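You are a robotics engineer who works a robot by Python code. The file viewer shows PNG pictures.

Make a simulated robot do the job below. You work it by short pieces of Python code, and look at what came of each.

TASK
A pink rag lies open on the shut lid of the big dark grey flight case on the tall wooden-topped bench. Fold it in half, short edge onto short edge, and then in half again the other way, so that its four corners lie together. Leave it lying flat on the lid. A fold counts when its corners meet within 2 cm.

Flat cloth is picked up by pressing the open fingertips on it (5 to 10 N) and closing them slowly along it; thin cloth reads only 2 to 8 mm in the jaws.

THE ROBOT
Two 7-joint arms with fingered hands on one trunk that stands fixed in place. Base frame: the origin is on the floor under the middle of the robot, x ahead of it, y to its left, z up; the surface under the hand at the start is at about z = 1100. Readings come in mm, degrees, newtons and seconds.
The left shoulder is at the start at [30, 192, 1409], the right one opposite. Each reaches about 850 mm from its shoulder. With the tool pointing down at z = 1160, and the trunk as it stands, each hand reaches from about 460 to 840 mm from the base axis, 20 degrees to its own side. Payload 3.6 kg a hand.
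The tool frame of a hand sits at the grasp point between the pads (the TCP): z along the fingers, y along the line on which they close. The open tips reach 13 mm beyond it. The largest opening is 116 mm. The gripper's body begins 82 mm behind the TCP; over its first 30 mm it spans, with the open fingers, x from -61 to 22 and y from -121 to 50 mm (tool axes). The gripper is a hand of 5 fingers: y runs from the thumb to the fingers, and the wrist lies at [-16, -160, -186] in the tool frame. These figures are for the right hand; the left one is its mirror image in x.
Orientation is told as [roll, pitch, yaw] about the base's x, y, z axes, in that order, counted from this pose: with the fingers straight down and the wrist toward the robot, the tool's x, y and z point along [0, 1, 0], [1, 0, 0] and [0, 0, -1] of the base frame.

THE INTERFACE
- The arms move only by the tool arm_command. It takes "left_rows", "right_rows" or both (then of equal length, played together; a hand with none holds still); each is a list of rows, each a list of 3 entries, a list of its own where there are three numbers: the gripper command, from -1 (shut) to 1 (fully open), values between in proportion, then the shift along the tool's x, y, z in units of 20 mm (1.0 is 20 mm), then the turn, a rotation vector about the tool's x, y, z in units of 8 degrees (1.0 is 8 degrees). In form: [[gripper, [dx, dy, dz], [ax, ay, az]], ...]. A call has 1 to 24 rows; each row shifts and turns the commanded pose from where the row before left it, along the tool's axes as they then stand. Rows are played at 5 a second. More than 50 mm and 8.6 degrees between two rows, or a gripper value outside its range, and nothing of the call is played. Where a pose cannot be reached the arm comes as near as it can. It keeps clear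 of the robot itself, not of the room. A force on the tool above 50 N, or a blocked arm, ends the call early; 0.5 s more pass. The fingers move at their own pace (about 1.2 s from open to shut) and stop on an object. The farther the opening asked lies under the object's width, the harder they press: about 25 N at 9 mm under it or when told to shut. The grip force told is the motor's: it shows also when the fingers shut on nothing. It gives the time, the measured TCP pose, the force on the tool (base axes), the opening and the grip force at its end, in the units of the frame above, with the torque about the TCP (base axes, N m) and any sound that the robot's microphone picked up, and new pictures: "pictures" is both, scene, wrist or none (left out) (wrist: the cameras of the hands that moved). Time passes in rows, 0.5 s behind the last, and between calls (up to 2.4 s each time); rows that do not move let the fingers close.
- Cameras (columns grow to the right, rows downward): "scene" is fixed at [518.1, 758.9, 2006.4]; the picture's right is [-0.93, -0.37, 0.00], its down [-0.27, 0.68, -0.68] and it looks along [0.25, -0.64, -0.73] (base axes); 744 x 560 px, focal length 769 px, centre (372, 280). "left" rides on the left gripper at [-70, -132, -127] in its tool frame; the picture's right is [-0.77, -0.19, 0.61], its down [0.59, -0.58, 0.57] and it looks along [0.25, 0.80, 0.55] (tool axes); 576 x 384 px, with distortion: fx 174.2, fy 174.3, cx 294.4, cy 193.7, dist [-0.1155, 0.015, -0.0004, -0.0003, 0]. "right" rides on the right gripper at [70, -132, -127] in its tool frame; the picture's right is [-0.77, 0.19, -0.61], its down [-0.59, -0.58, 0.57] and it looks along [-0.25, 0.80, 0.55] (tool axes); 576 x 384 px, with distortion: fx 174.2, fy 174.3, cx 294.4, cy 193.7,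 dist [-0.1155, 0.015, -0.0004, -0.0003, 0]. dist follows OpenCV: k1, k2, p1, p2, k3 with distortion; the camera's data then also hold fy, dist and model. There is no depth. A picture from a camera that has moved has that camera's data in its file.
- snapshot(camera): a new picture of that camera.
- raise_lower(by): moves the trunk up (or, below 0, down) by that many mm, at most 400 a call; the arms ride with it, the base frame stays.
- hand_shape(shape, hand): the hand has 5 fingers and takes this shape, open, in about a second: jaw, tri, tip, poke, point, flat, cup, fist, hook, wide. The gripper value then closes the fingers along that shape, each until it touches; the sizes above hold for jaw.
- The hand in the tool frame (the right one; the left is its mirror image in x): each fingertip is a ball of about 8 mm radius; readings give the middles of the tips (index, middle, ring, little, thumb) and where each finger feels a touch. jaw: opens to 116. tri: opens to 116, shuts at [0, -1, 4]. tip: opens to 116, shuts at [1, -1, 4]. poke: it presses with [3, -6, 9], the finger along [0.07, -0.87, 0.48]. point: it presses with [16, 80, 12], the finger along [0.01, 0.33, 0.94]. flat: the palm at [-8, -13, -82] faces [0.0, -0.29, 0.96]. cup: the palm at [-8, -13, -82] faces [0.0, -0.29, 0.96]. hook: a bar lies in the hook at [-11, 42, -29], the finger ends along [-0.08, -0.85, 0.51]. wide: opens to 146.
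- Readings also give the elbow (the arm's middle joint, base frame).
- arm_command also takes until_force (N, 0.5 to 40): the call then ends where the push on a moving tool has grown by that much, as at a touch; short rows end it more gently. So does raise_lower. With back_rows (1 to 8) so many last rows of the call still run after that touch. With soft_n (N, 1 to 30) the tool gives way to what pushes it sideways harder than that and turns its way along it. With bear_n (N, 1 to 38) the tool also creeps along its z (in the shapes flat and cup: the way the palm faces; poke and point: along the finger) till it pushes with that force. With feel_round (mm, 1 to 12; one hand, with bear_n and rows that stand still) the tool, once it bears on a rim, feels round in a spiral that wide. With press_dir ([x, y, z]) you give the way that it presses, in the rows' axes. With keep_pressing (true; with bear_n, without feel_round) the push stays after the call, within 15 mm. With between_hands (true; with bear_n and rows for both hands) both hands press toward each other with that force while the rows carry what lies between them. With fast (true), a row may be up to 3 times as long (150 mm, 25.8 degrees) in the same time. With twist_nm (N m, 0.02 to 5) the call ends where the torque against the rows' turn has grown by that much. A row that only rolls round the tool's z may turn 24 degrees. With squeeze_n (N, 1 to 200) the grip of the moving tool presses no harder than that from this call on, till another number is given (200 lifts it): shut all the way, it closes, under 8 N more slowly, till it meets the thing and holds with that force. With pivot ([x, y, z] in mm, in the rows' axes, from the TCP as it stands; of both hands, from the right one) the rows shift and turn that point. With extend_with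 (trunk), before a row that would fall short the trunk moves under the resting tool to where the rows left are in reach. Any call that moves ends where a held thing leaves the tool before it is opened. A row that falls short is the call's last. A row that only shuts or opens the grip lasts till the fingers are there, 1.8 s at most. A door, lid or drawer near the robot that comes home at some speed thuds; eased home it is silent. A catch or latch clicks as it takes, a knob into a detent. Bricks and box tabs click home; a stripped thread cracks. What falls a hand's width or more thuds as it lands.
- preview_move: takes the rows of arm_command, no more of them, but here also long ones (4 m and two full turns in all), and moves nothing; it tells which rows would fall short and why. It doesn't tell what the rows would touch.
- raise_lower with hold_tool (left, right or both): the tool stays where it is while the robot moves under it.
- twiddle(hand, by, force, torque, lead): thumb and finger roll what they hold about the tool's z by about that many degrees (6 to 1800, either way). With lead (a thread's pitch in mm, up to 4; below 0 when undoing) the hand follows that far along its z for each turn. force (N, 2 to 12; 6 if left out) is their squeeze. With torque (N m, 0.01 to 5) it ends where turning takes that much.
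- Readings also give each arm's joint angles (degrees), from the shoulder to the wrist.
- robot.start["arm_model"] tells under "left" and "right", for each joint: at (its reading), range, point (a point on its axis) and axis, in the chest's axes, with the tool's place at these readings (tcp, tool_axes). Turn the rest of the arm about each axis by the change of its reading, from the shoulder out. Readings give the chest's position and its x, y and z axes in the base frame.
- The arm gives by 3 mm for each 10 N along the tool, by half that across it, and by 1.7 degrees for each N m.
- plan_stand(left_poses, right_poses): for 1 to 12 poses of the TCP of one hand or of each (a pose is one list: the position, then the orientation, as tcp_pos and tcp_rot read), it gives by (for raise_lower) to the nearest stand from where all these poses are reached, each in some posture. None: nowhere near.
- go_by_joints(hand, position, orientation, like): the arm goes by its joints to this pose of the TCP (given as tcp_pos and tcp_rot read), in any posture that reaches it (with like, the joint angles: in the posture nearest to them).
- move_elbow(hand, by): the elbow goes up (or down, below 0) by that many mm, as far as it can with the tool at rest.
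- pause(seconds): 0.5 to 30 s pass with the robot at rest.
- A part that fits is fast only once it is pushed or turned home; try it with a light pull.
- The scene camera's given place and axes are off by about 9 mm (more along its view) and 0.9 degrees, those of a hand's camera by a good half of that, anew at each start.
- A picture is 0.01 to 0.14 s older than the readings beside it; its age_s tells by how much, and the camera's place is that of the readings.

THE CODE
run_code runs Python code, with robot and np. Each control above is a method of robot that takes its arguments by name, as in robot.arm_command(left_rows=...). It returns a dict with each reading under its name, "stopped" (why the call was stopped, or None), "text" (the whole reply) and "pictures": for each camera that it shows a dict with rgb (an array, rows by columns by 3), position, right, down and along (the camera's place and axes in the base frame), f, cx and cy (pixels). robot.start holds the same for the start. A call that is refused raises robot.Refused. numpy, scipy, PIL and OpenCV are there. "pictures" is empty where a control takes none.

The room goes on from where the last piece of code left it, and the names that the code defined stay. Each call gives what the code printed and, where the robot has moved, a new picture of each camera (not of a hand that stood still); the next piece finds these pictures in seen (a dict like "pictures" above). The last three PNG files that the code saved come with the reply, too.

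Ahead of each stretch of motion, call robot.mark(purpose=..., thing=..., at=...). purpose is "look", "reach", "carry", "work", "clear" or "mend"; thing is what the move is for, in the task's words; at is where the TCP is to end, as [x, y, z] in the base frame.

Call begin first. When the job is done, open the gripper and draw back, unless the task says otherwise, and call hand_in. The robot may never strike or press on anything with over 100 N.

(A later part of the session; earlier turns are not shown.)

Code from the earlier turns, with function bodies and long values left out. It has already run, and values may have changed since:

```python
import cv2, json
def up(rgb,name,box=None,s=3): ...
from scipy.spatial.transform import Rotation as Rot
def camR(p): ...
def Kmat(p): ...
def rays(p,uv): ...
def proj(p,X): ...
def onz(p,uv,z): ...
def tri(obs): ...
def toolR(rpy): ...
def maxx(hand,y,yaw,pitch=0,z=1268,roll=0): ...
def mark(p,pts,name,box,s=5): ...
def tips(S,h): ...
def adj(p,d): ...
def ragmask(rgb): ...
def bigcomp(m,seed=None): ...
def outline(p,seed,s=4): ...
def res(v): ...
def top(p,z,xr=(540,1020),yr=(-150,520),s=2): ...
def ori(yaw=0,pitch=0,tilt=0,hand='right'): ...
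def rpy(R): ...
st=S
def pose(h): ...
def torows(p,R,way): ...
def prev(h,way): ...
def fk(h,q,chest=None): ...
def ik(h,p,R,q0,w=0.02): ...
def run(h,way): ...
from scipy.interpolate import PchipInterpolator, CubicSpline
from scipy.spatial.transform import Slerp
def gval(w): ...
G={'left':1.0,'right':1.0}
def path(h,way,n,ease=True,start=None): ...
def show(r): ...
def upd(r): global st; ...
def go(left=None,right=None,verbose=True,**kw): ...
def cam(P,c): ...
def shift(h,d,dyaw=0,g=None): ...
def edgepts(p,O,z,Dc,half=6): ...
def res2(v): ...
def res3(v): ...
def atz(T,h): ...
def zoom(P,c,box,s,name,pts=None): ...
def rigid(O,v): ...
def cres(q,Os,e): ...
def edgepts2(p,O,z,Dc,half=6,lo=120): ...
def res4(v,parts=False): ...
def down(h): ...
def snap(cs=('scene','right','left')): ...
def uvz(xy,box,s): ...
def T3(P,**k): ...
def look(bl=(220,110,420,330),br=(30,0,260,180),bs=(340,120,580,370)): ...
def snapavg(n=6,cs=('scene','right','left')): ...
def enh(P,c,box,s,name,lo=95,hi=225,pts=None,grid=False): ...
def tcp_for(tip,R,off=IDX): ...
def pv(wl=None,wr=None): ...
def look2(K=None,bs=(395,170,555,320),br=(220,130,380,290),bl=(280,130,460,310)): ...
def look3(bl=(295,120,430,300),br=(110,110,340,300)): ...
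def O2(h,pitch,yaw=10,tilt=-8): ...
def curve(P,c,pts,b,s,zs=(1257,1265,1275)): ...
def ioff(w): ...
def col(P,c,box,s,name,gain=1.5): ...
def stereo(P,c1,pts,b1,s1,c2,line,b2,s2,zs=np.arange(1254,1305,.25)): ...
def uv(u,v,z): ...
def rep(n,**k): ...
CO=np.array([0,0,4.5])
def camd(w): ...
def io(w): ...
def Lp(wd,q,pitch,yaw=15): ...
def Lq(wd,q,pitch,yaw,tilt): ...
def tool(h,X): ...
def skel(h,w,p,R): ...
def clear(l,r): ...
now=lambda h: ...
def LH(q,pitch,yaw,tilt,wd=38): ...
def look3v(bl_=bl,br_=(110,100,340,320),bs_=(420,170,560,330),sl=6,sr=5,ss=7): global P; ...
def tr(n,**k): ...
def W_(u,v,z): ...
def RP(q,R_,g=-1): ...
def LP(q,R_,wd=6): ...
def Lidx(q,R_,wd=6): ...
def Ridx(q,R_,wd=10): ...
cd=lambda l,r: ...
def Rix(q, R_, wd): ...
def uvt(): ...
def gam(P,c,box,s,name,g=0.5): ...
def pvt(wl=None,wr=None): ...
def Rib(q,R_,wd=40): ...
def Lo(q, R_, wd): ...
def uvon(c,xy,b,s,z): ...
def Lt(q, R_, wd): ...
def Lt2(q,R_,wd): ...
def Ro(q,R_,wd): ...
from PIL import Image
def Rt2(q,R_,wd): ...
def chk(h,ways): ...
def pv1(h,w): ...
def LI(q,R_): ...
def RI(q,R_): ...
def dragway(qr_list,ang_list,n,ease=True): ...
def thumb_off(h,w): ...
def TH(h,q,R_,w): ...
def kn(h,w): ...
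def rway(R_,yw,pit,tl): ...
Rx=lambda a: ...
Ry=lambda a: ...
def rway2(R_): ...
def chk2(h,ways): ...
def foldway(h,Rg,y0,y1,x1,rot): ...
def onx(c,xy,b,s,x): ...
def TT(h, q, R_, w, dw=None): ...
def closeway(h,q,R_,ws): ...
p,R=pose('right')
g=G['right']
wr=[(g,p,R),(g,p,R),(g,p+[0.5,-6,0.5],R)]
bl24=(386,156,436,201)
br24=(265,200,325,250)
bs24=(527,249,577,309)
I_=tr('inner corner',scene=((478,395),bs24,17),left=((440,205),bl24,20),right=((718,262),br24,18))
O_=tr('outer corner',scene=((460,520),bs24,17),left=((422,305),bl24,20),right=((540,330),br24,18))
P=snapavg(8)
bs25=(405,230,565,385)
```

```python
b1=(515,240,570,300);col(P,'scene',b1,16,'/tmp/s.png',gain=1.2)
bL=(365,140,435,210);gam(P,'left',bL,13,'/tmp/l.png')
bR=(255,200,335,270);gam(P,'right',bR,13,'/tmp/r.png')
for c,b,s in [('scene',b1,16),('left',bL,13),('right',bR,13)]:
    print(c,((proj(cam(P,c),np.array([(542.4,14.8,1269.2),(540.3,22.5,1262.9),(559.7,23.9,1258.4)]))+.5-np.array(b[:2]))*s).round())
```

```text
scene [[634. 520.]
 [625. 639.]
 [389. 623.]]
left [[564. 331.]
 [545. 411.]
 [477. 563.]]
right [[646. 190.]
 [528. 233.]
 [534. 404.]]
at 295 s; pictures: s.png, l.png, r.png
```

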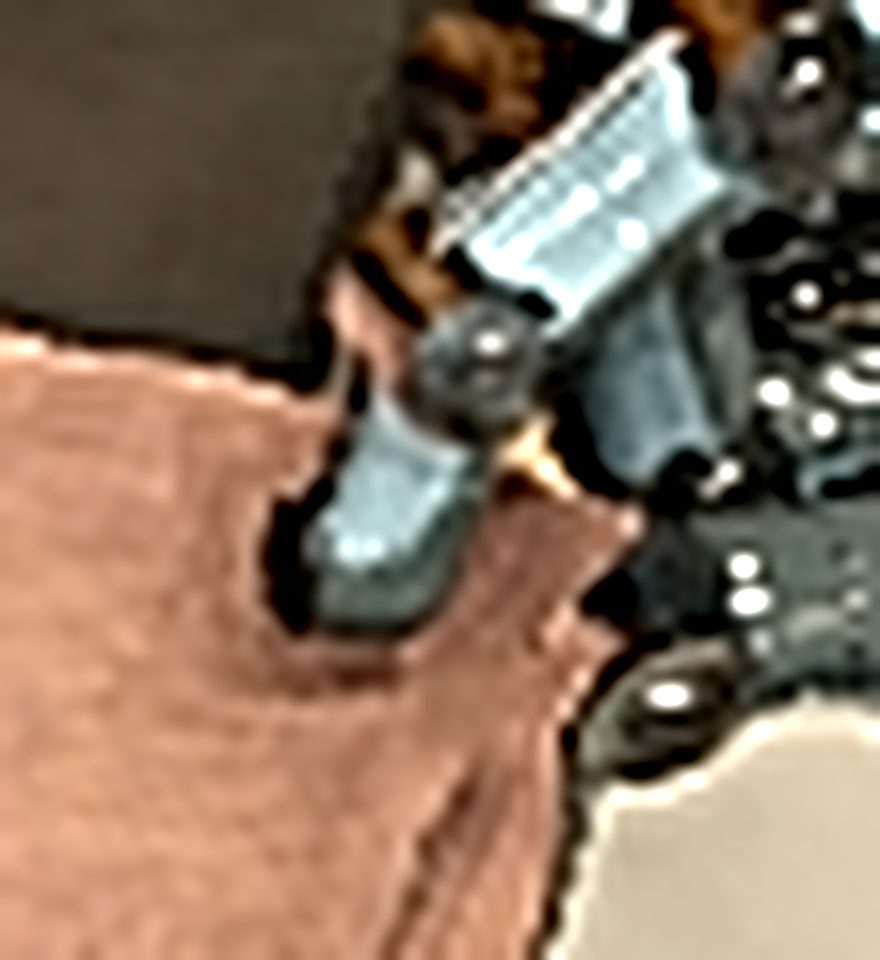

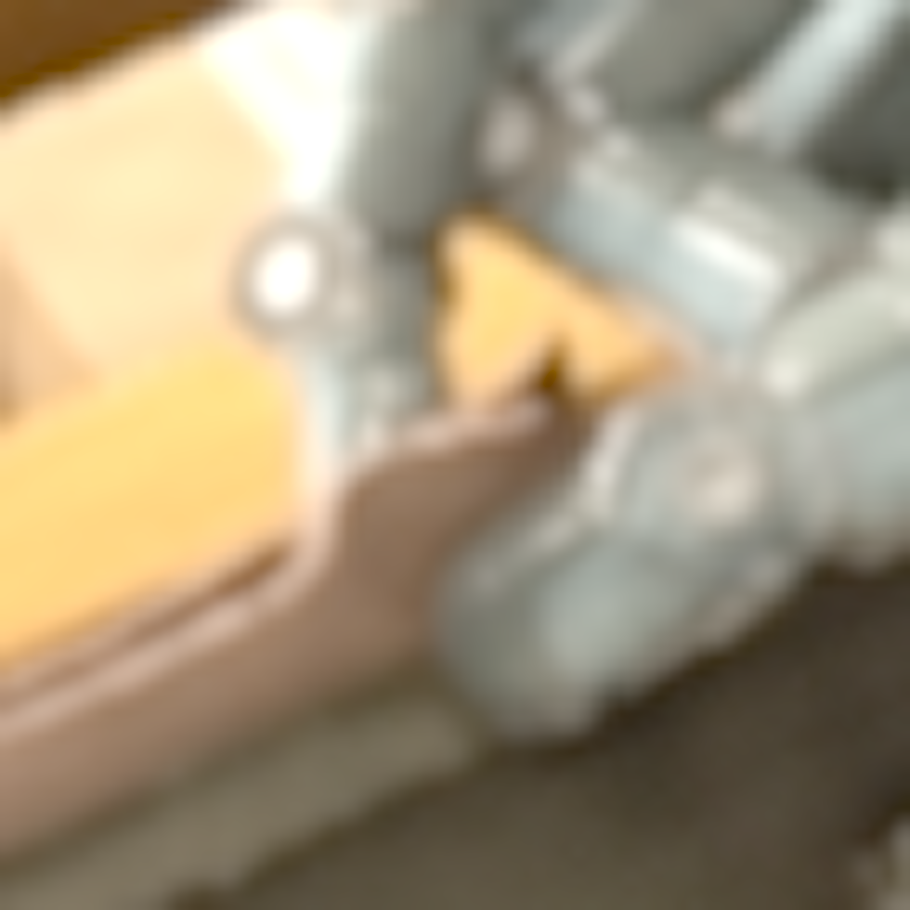

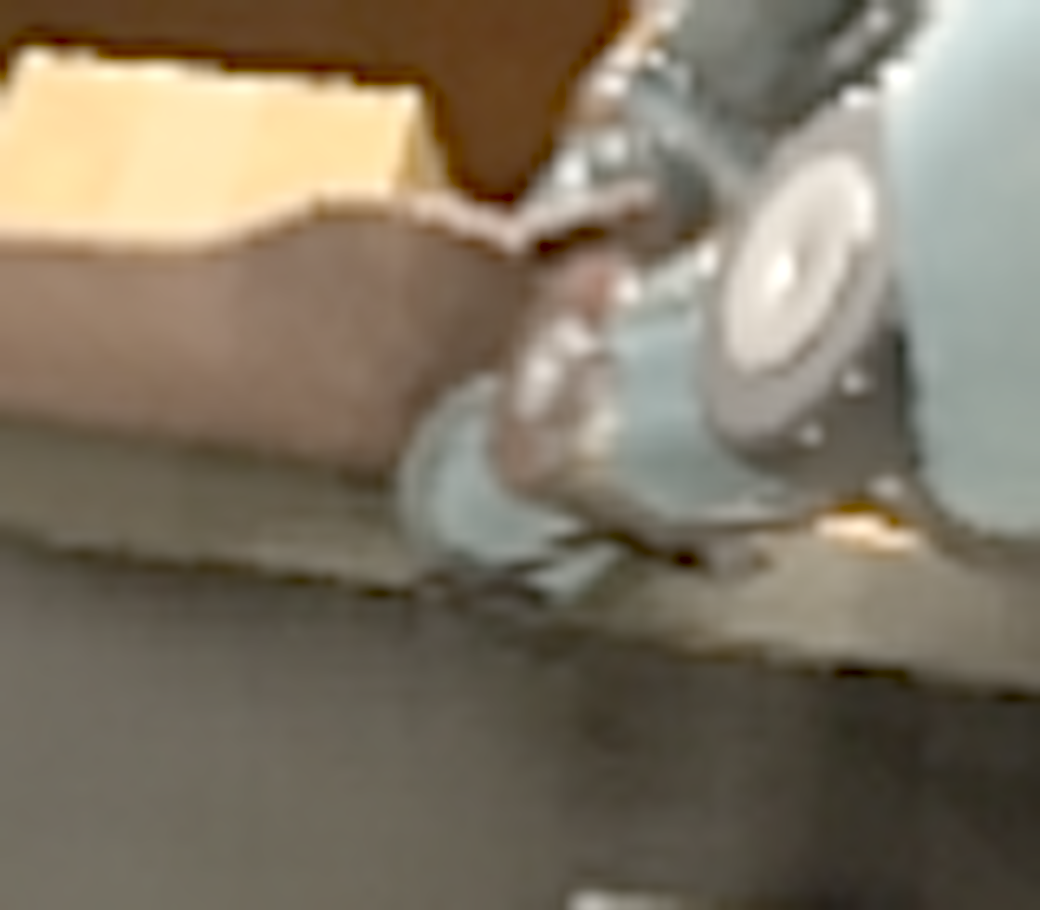

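```python
g4=gval(4)
pR,RgR=pose('right');pL,RgL=pose('left')
qR=pR+RgR@CO;qL=pL+RgL@CO;print(qR,qL)
def arc(rotR=91,rotL=79,yR=7.,yL=139.,dyaw=0):
    K=[(0.06,2,1272,.03,.3),(0.33,14,1289,.2,.8),(0.62,32,1301,.45,1),(0.88,54,1304,.7,1),(1,74,1296,.92,1),(1,84,1286,1,1)]
    wr=[];wl=[]
    for f,dx,z,fy,fr in K:
        yr=qR[1]+(yR-qR[1])*fy
        d=(qL[1]-qR[1])+((yL-yR)-(qL[1]-qR[1]))*fr
        wr.append(RP([qR[0]+dx,yr,z],Ry(rotR*f)@RgR,g4))
        wl.append(RP([qL[0]+dx+1*fy,yr+d,z+2*(1-f)],Ry(rotL*f)@RgL,g4))
    return wl,wr
def path2(wl,wr,n):
    # common time base for both hands
    out=[]
    p,R=pose('right');Ps=np.array([p]+[w[1] for w in wr]);Rs=[R]+[w[2] for w in wr]
    d=[max(np.linalg.norm(Ps[i+1]-Ps[i])/10,np.degrees(Rot.from_matrix(Rs[i].T@Rs[i+1]).magnitude())/7,1e-3) for i in range(len(wr))]
    t=np.r_[0,np.cumsum(d)];t/=t[-1]
    u=np.linspace(0,1,n+1)[1:];u=np.clip(0.7*u+0.3*(3*u*u-2*u**3),0,1)
    for h,way in [('left',wl),('right',wr)]:
        p,R=pose(h);Ps=np.array([p]+[w[1] for w in way]);Rs=[R]+[w[2] for w in way];gs=[G[h]]+[w[0] for w in way]
        pp=PchipInterpolator(t,Ps)(u);RR=Slerp(t,Rot.from_matrix(Rs))(u).as_matrix();gg=np.interp(u,t,gs)
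        out.append([(gg[i],pp[i],RR[i]) for i in range(n)])
    return out
wl,wr=path2(*arc(),24)
np.set_printoptions(suppress=True,precision=1,linewidth=160)
cr=chk2('right',wr);cl=chk2('left',wl)
for i in range(24):
    a=wr[i][1]+wr[i][2]@CO;b=wl[i][1]+wl[i][2]@CO
    print(i,a,b,round(np.linalg.norm(a-b),1),cr[i],cl[i][-1].round(1),cd(wl[i],wr[i]),clear(wl[i],wr[i]),kn('right',wr[i]),kn('left',wl[i]))
pv(wl,wr)
print(st['arm_model']['right'] if 'arm_model' in st else '')
```

```text
[ 562.3   23.3 1261.3] [ 564.8  160.  1262.5]
0 [ 563.    23.1 1266.3] [ 565.5  159.2 1267.9] 136.1 [  19.2   21.2  -29.    95.2 -155.8  -22.2 -164.4    0. ] 0.0 175 (115, 3, 3) 9 28
1 [ 564.    22.9 1271. ] [ 566.5  158.3 1272.9] 135.5 [  18.7   20.9  -27.7   97.9 -154.8  -17.5 -164.4    0. ] 0.0 174 (115, 3, 3) 10 31
2 [ 565.3   22.6 1274.7] [ 567.9  157.5 1276.6] 134.9 [  18.    20.2  -25.8  101.  -153.6  -11.  -164.2    0. ] 0.0 173 (114, 3, 3) 12 34
3 [ 567.    22.2 1278.2] [ 569.6  156.5 1280. ] 134.4 [  17.5   18.9  -23.5  104.1 -152.7   -3.6 -163.7    0. ] 0.0 172 (114, 3, 3) 14 36
4 [ 569.1   21.7 1281.3] [ 571.7  155.6 1283. ] 134.0 [  17.2   17.1  -21.   106.9 -152.4    4.3 -162.8    0. ] 0.0 171 (113, 3, 3) 17 39
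5 [ 571.6   21.1 1284.2] [ 574.2  154.7 1285.8] 133.6 [  17.5   15.1  -18.4  109.4 -152.6   12.5 -161.2    0. ] 0.0 171 (113, 3, 3) 19 42
6 [ 574.2   20.5 1287. ] [ 576.9  153.7 1288.4] 133.2 [  18.3   13.2  -16.   111.5 -153.4   20.8 -159.     0. ] 0.0 170 (112, 3, 3) 22 45
7 [ 577.    19.9 1289.7] [ 579.7  152.7 1291. ] 132.9 [  19.7   11.7  -13.8  113.1 -154.3   29.  -156.2    0. ] 0.0 169 (112, 3, 3) 26 48
8 [ 580.    19.2 1292.5] [ 582.8  151.8 1293.7] 132.6 [  21.9   10.6  -11.9  114.2 -155.    37.1 -153.     0. ] 0.0 168 (112, 3, 3) 29 51
9 [ 583.3   18.4 1295.2] [ 586.1  150.8 1296.3] 132.4 [  24.5   10.1  -10.3  114.7 -155.2   44.9 -149.7    0. ] 0.0 168 (112, 3, 3) 33 55
10 [ 586.8   17.6 1297.7] [ 589.7  149.8 1298.7] 132.2 [  27.6    9.9   -8.9  114.5 -155.    52.2 -146.4    0. ] 0.0 167 (111, 3, 3) 37 59
11 [ 590.6   16.7 1299.8] [ 593.5  148.8 1300.6] 132.1 [  30.9   10.1   -7.6  113.5 -154.2   59.  -143.3    0. ] 0.0 167 (111, 3, 3) 40 61
12 [ 594.6   15.9 1301.1] [ 597.6  147.9 1301.8] 132.0 [  34.3   10.4   -6.4  111.9 -153.    65.1 -140.5    0. ] 0.0 167 (111, 3, 3) 42 63
13 [ 598.9   15.1 1302. ] [ 601.9  147.  1302.6] 132.0 [  37.8   10.8   -5.3  109.6 -151.4   70.6 -138.     0. ] 0.0 166 (111, 3, 3) 44 65
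14 [ 603.4   14.2 1302.9] [ 606.4  146.2 1303.3] 132.0 [  41.2   11.2   -4.2  106.6 -149.7   75.5 -135.8    0. ] 0.0 166 (111, 3, 3) 46 66
15 [ 608.1   13.4 1303.5] [ 611.2  145.3 1303.8] 132.0 [  44.7   11.5   -3.2  103.1 -147.9   79.9 -134.     0. ] 0.0 166 (111, 3, 3) 47 66
16 [ 613.    12.5 1303.9] [ 616.2  144.5 1304.2] 132.0 [  48.    11.9   -2.3   99.  -146.2   83.6 -132.5    0. ] 0.0 166 (111, 3, 3) 48 66
17 [ 618.2   11.5 1303.9] [ 621.4  143.5 1304.1] 132.0 [  51.    12.2   -1.5   94.7 -144.7   86.3 -131.6    0. ] 0.0 166 (111, 3, 3) 48 66
18 [ 624.1   10.4 1302.3] [ 627.4  142.4 1302.4] 132.0 [  53.3   12.4   -0.9   90.7 -143.5   87.8 -131.3    0. ] 0.0 166 (111, 3, 3) 46 64
19 [ 630.1    9.3 1299.6] [ 633.4  141.3 1299.7] 132.0 [  55.4   12.6   -0.4   86.5 -142.6   88.9 -131.3    0. ] 0.0 166 (111, 3, 3) 42 61
20 [ 635.3    8.5 1296.6] [ 638.7  140.5 1296.7] 132.0 [  57.4   12.8   -0.    82.4 -141.7   89.8 -131.3    0. ] 0.0 166 (111, 3, 3) 39 58
21 [ 639.6    7.8 1293.6] [ 643.   139.8 1293.5] 132.0 [  58.    12.8    0.1   80.5 -141.5   89.3 -131.9    0. ] 0.0 166 (111, 3, 3) 35 55
22 [ 643.2    7.4 1289.8] [ 646.7  139.4 1289.8] 132.0 [  58.    12.8    0.1   79.4 -141.5   88.4 -132.5    0. ] 0.0 166 (111, 3, 3) 32 51
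23 [ 646.3    7.  1286. ] [ 649.8  139.  1286. ] 132.0 [  58.    12.8    0.    78.5 -141.6   87.7 -133.1    0. ] 0.0 166 (111, 3, 3) 28 47
['every row is in reach']
{'at': [93.84, 50.44, -59.26, 97.52, -119.56, 86.55, -114.86], 'range': [[-66.0, 170.0], [-23.0, 147.0], [-147.0, 147.0], [2.0, 144.0], [-164.0, 164.0], [-115.0, 115.0], [-172.0, 172.0]], 'point': [[19.7, -124.9, 0.1], [39.7, -186.6, 20.6], [117.8, -234.0, 40.8], [312.7, -320.1, 96.8], [368.3, -248.1, 129.5], [431.5, -70.7, 183.2], [472.7, -70.7, 146.7]], 'axis': [[-0.0001, -0.9554, 0.2953], [0.0673, -0.2947, -0.9532], [0.8344, -0.5073, 0.2157], [-0.3375, -0.1607, 0.9275], [0.3229, 0.9058, 0.2744], [-0.6027, 0.4204, -0.6783], [0.7478, 0.0009, -0.6639]], 'slides': [False, False, False, False, False, False, False], 'tcp': [592.9, -54.3, -2.0], 'tool_axes': [[-0.0007, 1.0, 0.0006], [1.0, 0.0007, 0.007], [0.007, 0.0006, -1.0]]}
at 295 s; pictures: scene
```

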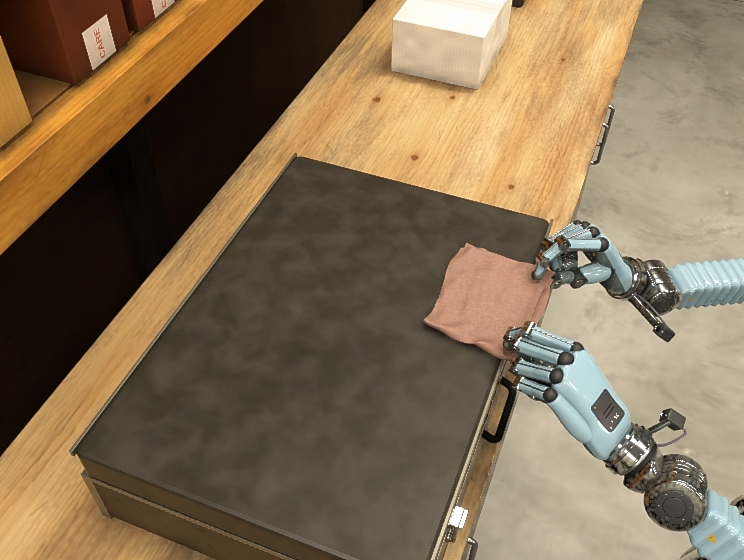

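```python
wl,wr=path2(*arc(yR=6.5,yL=140.2),24)
if pv(wl,wr):
    robot.mark(purpose='work',thing='pink rag (second fold, near edge onto far edge)',at=[round(float(v)) for v in wr[-1][1]])
    r=go(left=wl,right=wr,verbose=False)
    P=snapavg(6)
    bs25=(405,230,565,385);col(P,'scene',bs25,7,'/tmp/s.png')
    bL=(240,110,460,290);col(P,'left',bL,5,'/tmp/l.png');bR=(130,120,350,300);col(P,'right',bR,5,'/tmp/r.png')
    print(wr[-1][1],wl[-1][1],tips(st,'right')[[0,4]],tips(st,'left')[[0,4]])
```

```text
['every row is in reach']
stopped None; time_s 300.6; left_tcp_pos [652.5, 142.6, 1291.1]; left_tcp_rot [-20.1, 17.2, -3.6]; left_wrist_force [-1.0, -0.7, -1.0]; left_gripper_width 10.4; left_grasp_force 10.1; right_tcp_pos [647.1, 5.1, 1291.1]; right_tcp_rot [44.7, 16.3, 3.9]; right_wrist_force [-0.5, 0.9, 0.0]; right_gripper_width 9.1; right_grasp_force 5.9; 
[ 647.4    3.4 1289.1] [ 651.1  141.7 1290. ] [[ 650.6    9.  1288.7]
 [ 635.7    7.6 1292.4]] [[ 657.6  139.7 1286. ]
 [ 641.9  140.3 1291.4]]
at 301 s; pictures: scene, right, left, s.png, l.png, r.png
```

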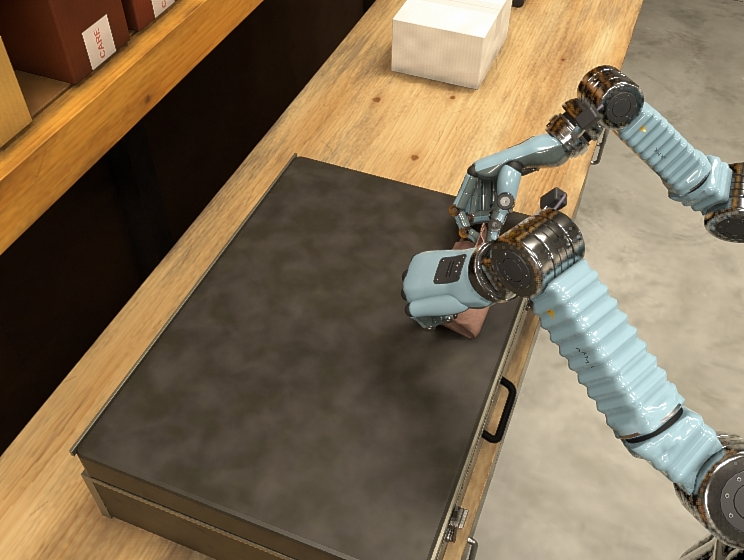

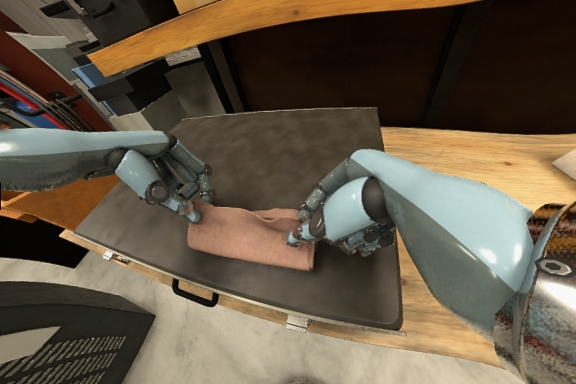

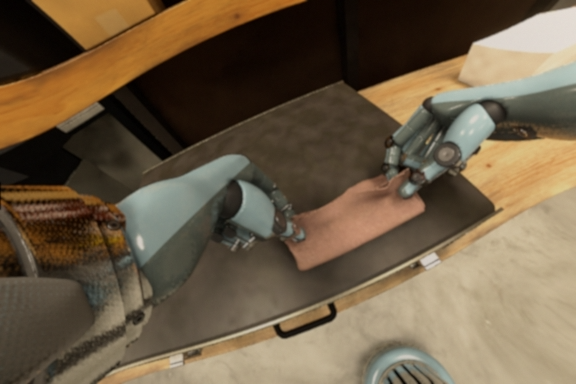

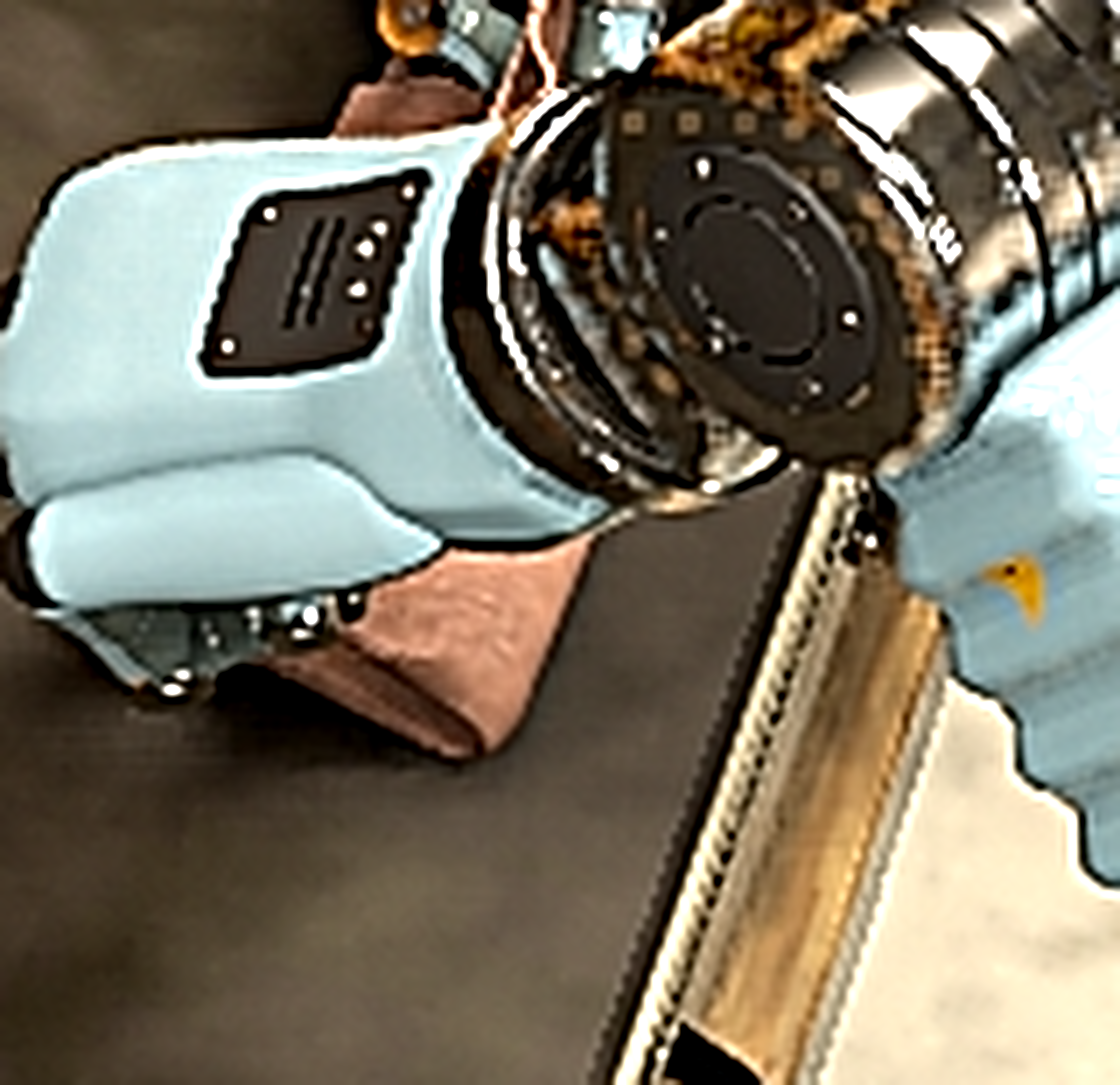

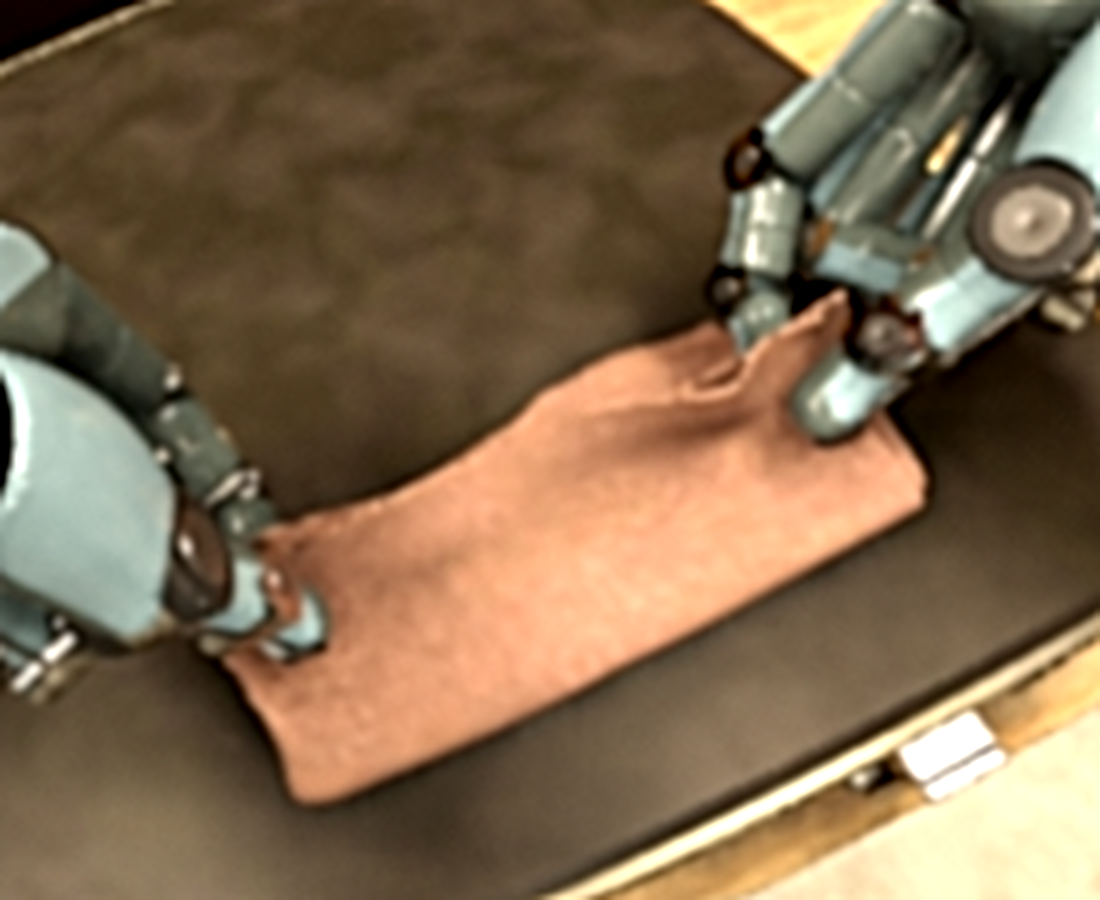

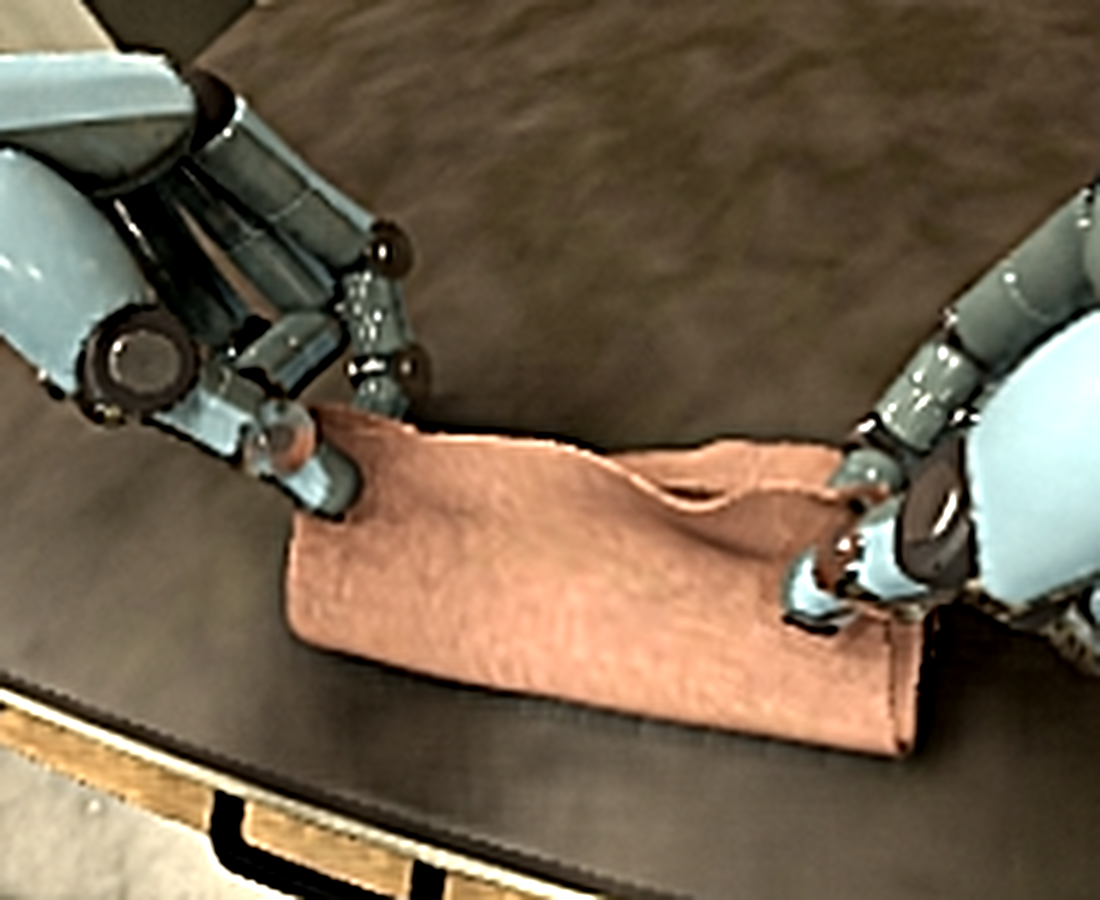

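```python
print('crease right cam');print(onz(cam(P,'right'),[uvz(q,bR,5) for q in [(305,640),(450,685),(600,712),(750,735),(905,755)]],1261))
print('crease left cam');print(onz(cam(P,'left'),[uvz(q,bL,5) for q in [(310,803),(450,755),(600,682),(750,600),(922,507)]],1261))
print('far edge right cam');print(onz(cam(P,'right'),[uvz(q,bR,5) for q in [(620,456),(700,446),(725,440),(830,447)]],1260))
print('far edge left cam');print(onz(cam(P,'left'),[uvz(q,bL,5) for q in [(545,392),(600,360),(650,343),(712,321)]],1260))
b1=(440,205,510,270);gam(P,'scene',b1,15,'/tmp/s.png',0.7)
bL2=(365,150,435,225);gam(P,'left',bL2,14,'/tmp/l.png',0.7)
bR2=(250,190,335,280);gam(P,'right',bR2,12,'/tmp/r.png',0.7)
for c,b,s in [('scene',b1,15),('left',bL2,14),('right',bR2,12)]:
    print(c,((proj(cam(P,c),np.array([(672.5,-6,1259),(677.5,7,1260),tips(st,'right')[0],tips(st,'right')[4]]))+.5-np.array(b[:2]))*s).round().tolist())
```

```text
crease right cam
[[ 609.1  151.3 1261. ]
 [ 607.   101.9 1261. ]
 [ 608.7   60.3 1261. ]
 [ 610.5   23.5 1261. ]
 [ 612.4  -11.2 1261. ]]
crease left cam
[[ 610.3  153.6 1261. ]
 [ 607.7  119.  1261. ]
 [ 608.7   79.9 1261. ]
 [ 610.9   38.3 1261. ]
 [ 612.1  -12.8 1261. ]]
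far edge right cam
[[ 678.7   82.3 1260. ]
 [ 684.9   59.6 1260. ]
 [ 687.7   53.  1260. ]
 [ 688.9   22.7 1260. ]]
far edge left cam
[[ 687.2   51.5 1260. ]
 [ 689.4   32.5 1260. ]
 [ 687.7   17.2 1260. ]
 [ 685.9   -2.3 1260. ]]
scene [[402.0, 569.0], [312.0, 636.0], [613.0, 506.0], [778.0, 508.0]]
left [[353.0, 421.0], [214.0, 431.0], [432.0, 463.0], [571.0, 559.0]]
right [[782.0, 393.0], [670.0, 334.0], [559.0, 423.0], [531.0, 557.0]]
at 301 s; pictures: s.png, l.png, r.png
```

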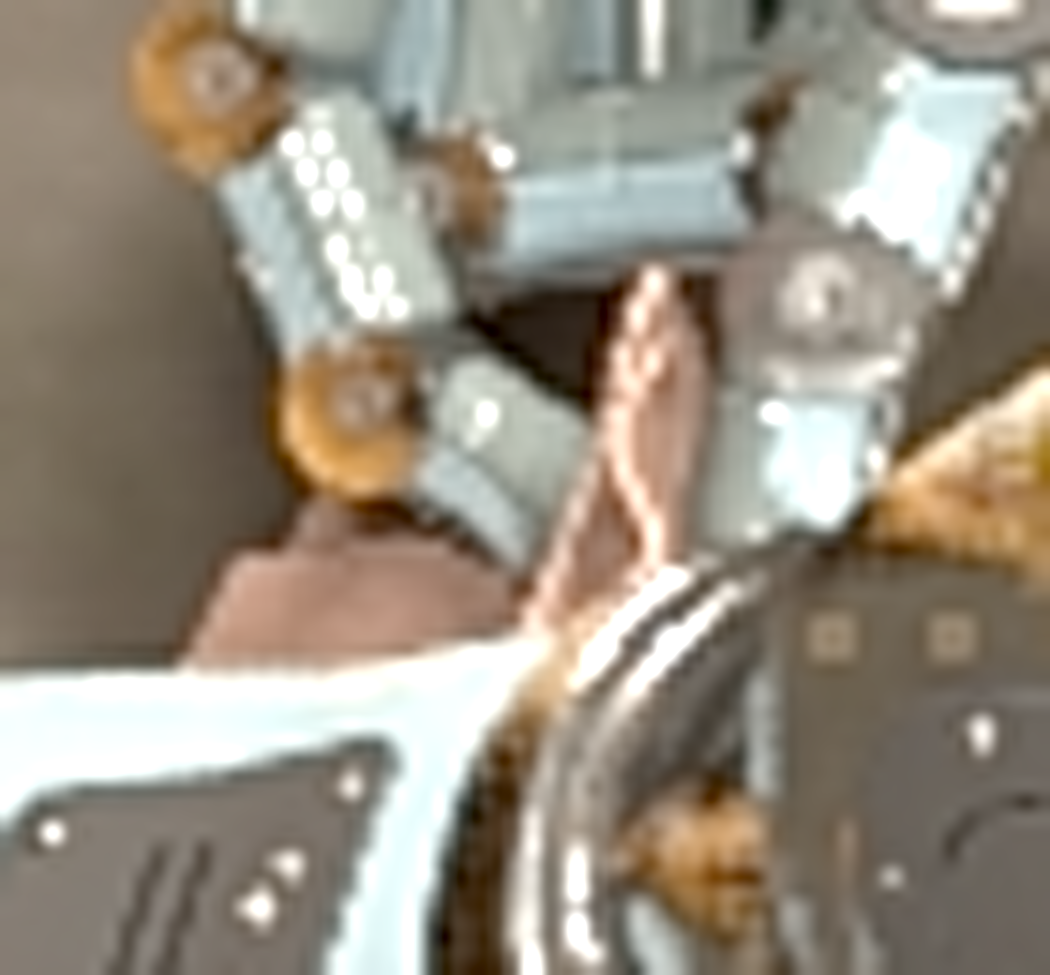

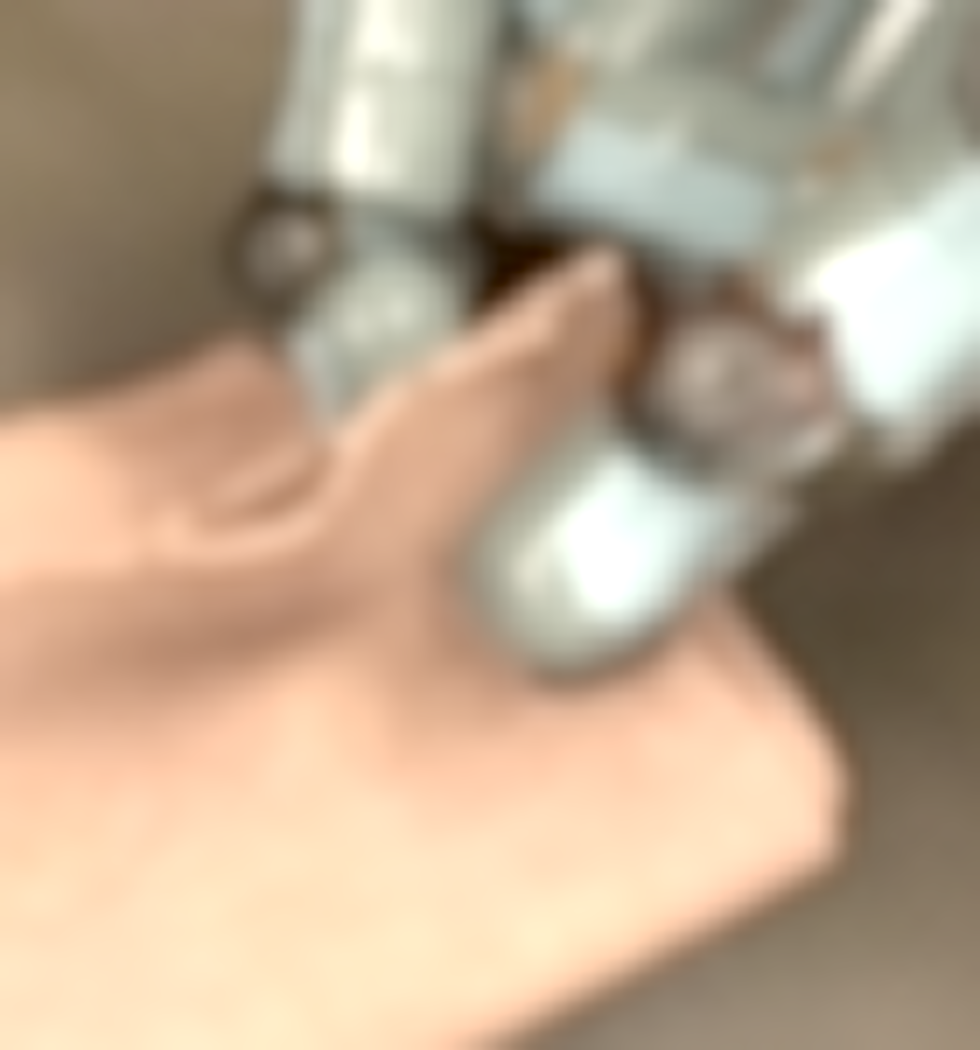

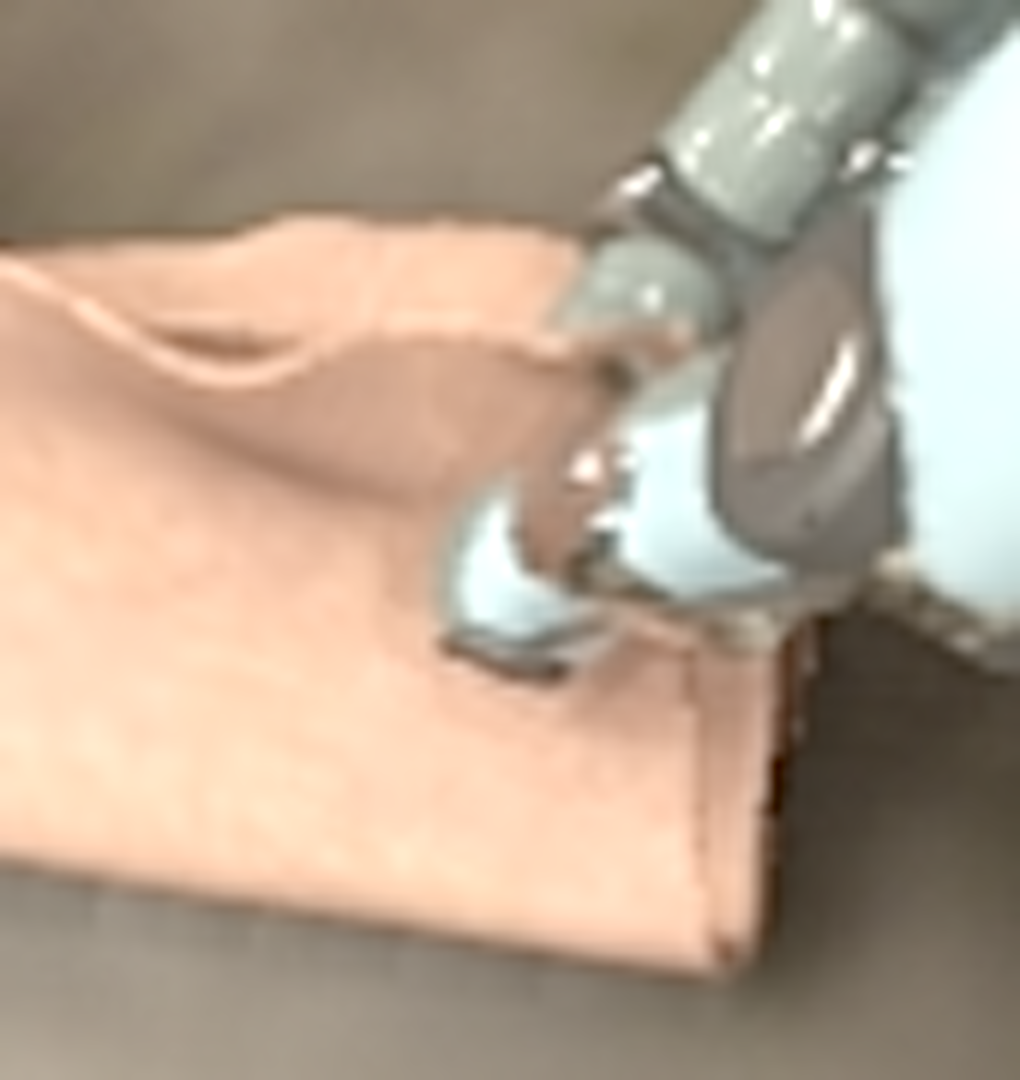

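```python
tr('B',left=((240,340),bL2,14),scene=((235,550),b1,15))
print('A',onz(cam(P,'scene'),uvz((312,500),b1,15),1257.5))
print('B@1259',onz(cam(P,'scene'),uvz((235,550),b1,15),1259),onz(cam(P,'left'),uvz((240,340),bL2,14),1259))
tr('I',left=((605,245),bL2,14),scene=((652,262),b1,15),right=((685,325),bR2,12))
tr('O',left=((570,290),bL2,14),scene=((635,340),b1,15),right=((580,350),bR2,12))
print(tips(st,'right'),tips(st,'left'))
bs=(420,290,510,350);gam(P,'scene',bs,12,'/tmp/s.png',0.7)
Image.fromarray(top(cam(P,'scene'),1259,(560,730),(-60,220),4)).save('/tmp/t.png')
for z in [1259,1262,1266]:print(onz(cam(P,'right'),[uvz(q,bR2,12) for q in [(725,970),(755,950),(775,700),(810,700),(815,620)]],z))
```

```text
B [ 688.2   -4.2 1256.8] 0.3 u,v 658.5 199.7
A [[ 683.6  -13.4 1257.5]]
B@1259 [[ 688.    -2.4 1259. ]] [[ 686.5   -2.5 1259. ]]
I [ 652.5   -4.4 1306.8] 0.8 u,v 624.4 188.9
O [ 650.3    3.3 1306.1] 1.9 u,v 620.0 195.6
[[ 650.6    9.  1288.7]
 [ 639.8  -39.3 1327.5]
 [ 634.8  -59.5 1324.5]
 [ 633.1  -73.1 1322. ]
 [ 635.7    7.6 1292.4]] [[ 657.6  139.7 1286. ]
 [ 647.6  166.9 1335.6]
 [ 647.4  189.9 1349. ]
 [ 647.   203.4 1351.1]
 [ 641.9  140.3 1291.4]]
[[ 613.   -10.3 1259. ]
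 [ 615.2  -12.6 1259. ]
 [ 639.   -10.6 1259. ]
 [ 639.5  -13.9 1259. ]
 [ 647.7  -13.2 1259. ]]
[[ 612.2  -10.6 1262. ]
 [ 614.4  -13.  1262. ]
 [ 637.8  -11.  1262. ]
 [ 638.3  -14.2 1262. ]
 [ 646.4  -13.5 1262. ]]
[[ 611.3  -11.2 1266. ]
 [ 613.4  -13.4 1266. ]
 [ 636.3  -11.5 1266. ]
 [ 636.8  -14.7 1266. ]
 [ 644.7  -14.  1266. ]]
at 301 s; pictures: s.png, t.png
```

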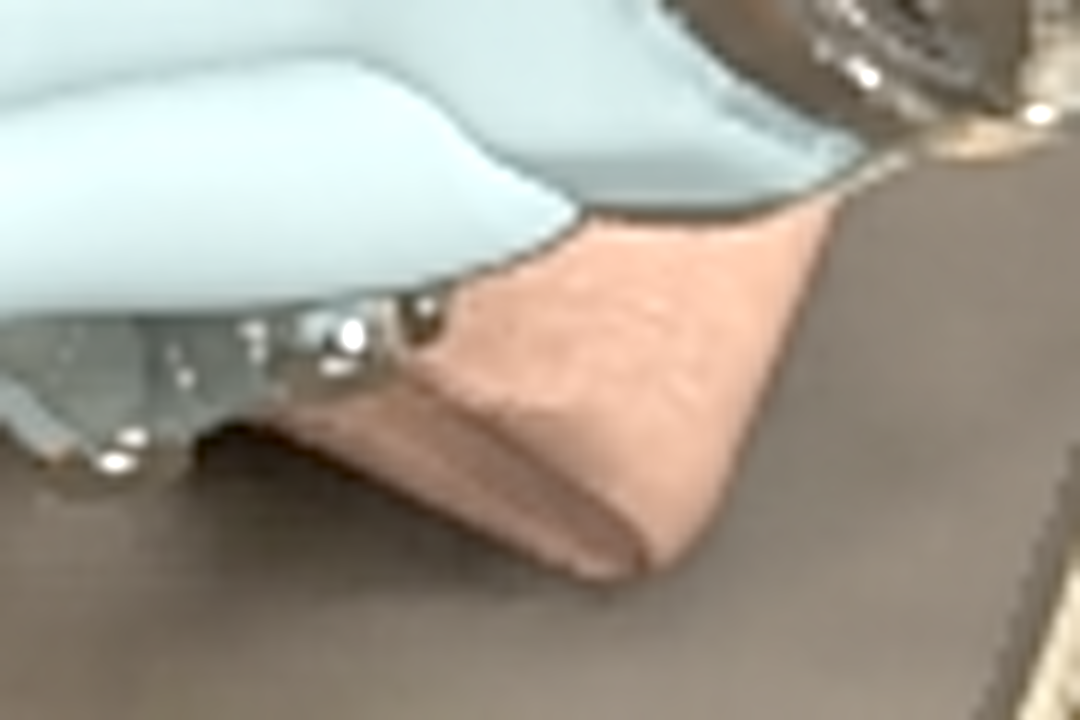

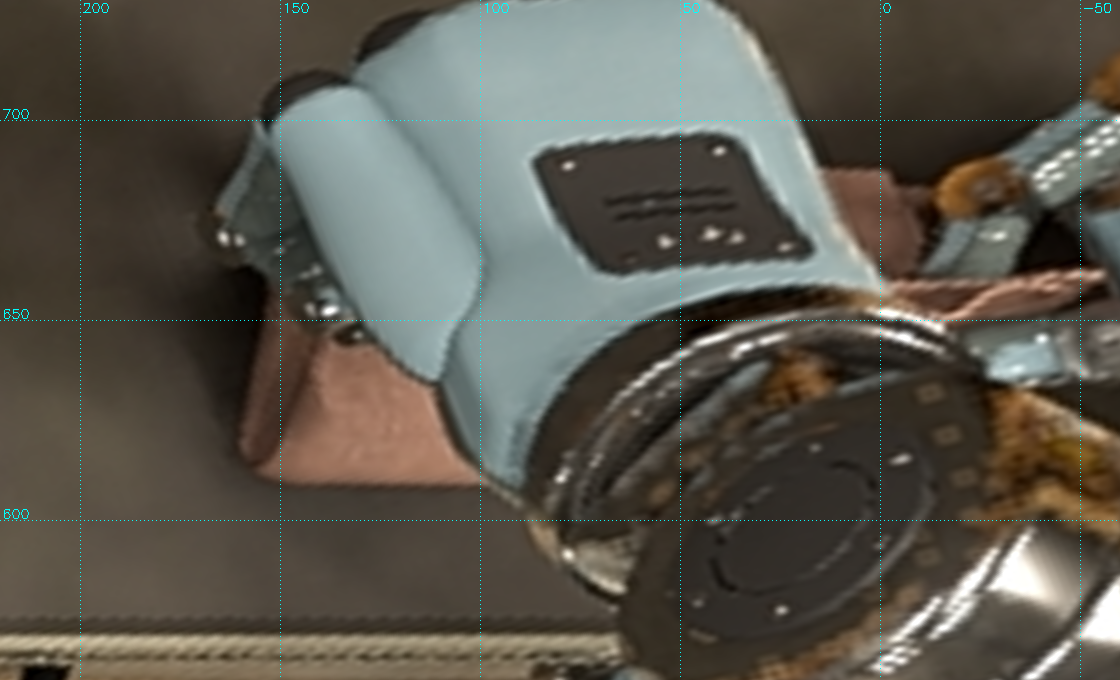

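```python
def pc(h): t=tips(st,h);return (t[0]+t[4])/2
def rel(h,qs,Rs=None,g=None):
    p,R=pose(h);q0=pc(h);c=R.T@(q0-p);o=[]
    for i,q in enumerate(qs):
        Ri=R if Rs is None else Rs[i]
        o.append((G[h] if g is None else g[i],np.array(q,float)-Ri@c,Ri))
    return o
print(pose('right')[0],pc('right'),pc('left'))
wr=rel('right',[(640,6.5,1303),(639,4,1312),(650,2.5,1304),(660,2,1290),(664,2,1281)])
wl=rel('left',[(643,138.5,1298),(637,136,1305),(645,134.5,1298),(653,134,1288),(656,134,1281)])
wl,wr=path2(wl,wr,14)
print(chk2('right',wr)[[0,5,13]],chk2('left',wl)[[0,5,13]])
if pv(wl,wr):
    robot.mark(purpose='work',thing='pink rag (bring its corners together)',at=[round(float(v)) for v in wr[-1][1]])
    r=go(left=wl,right=wr,verbose=False)
    P=snapavg(6)
    b1=(430,205,510,280);gam(P,'scene',b1,13,'/tmp/s.png',0.7)
    col(P,'left',bL,5,'/tmp/l.png');col(P,'right',bR,5,'/tmp/r.png')
    print(pc('right'),pc('left'))
```

```text
[ 647.1    5.1 1291.1] [ 643.2    8.3 1290.5] [ 649.7  140.  1288.7]
[[  58.6   15.5   -3.3   78.7 -138.2   86.4 -130.5    0. ]
 [  60.2   16.3   -2.6   78.9 -137.4   88.2 -130.     0. ]
 [  60.2   15.6   -3.    71.4 -137.7   82.4 -134.6    0. ]] [[ 66.5  39.7 -22.2  71.3  58.6 -87.5  34.9   0. ]
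 [ 66.8  40.3 -21.8  74.2  59.1 -89.6  37.    0. ]
 [ 66.7  38.3 -23.   69.1  57.8 -85.8  34.2   0. ]]
['every row is in reach']
stopped None; time_s 304.1; left_tcp_pos [657.6, 135.6, 1283.4]; left_tcp_rot [-20.1, 17.1, -3.6]; left_wrist_force [0.7, -1.3, 0.4]; left_gripper_width 10.4; left_grasp_force 10.6; right_tcp_pos [669.9, -2.5, 1278.8]; right_tcp_rot [44.7, 16.3, 3.9]; right_wrist_force [-0.6, 1.7, -0.7]; right_gripper_width 9.0; right_grasp_force 5.6; 
[ 666.6    1.3 1277.9] [ 654.8  133.  1281. ]
at 305 s; pictures: scene, right, left, s.png, l.png, r.png
```

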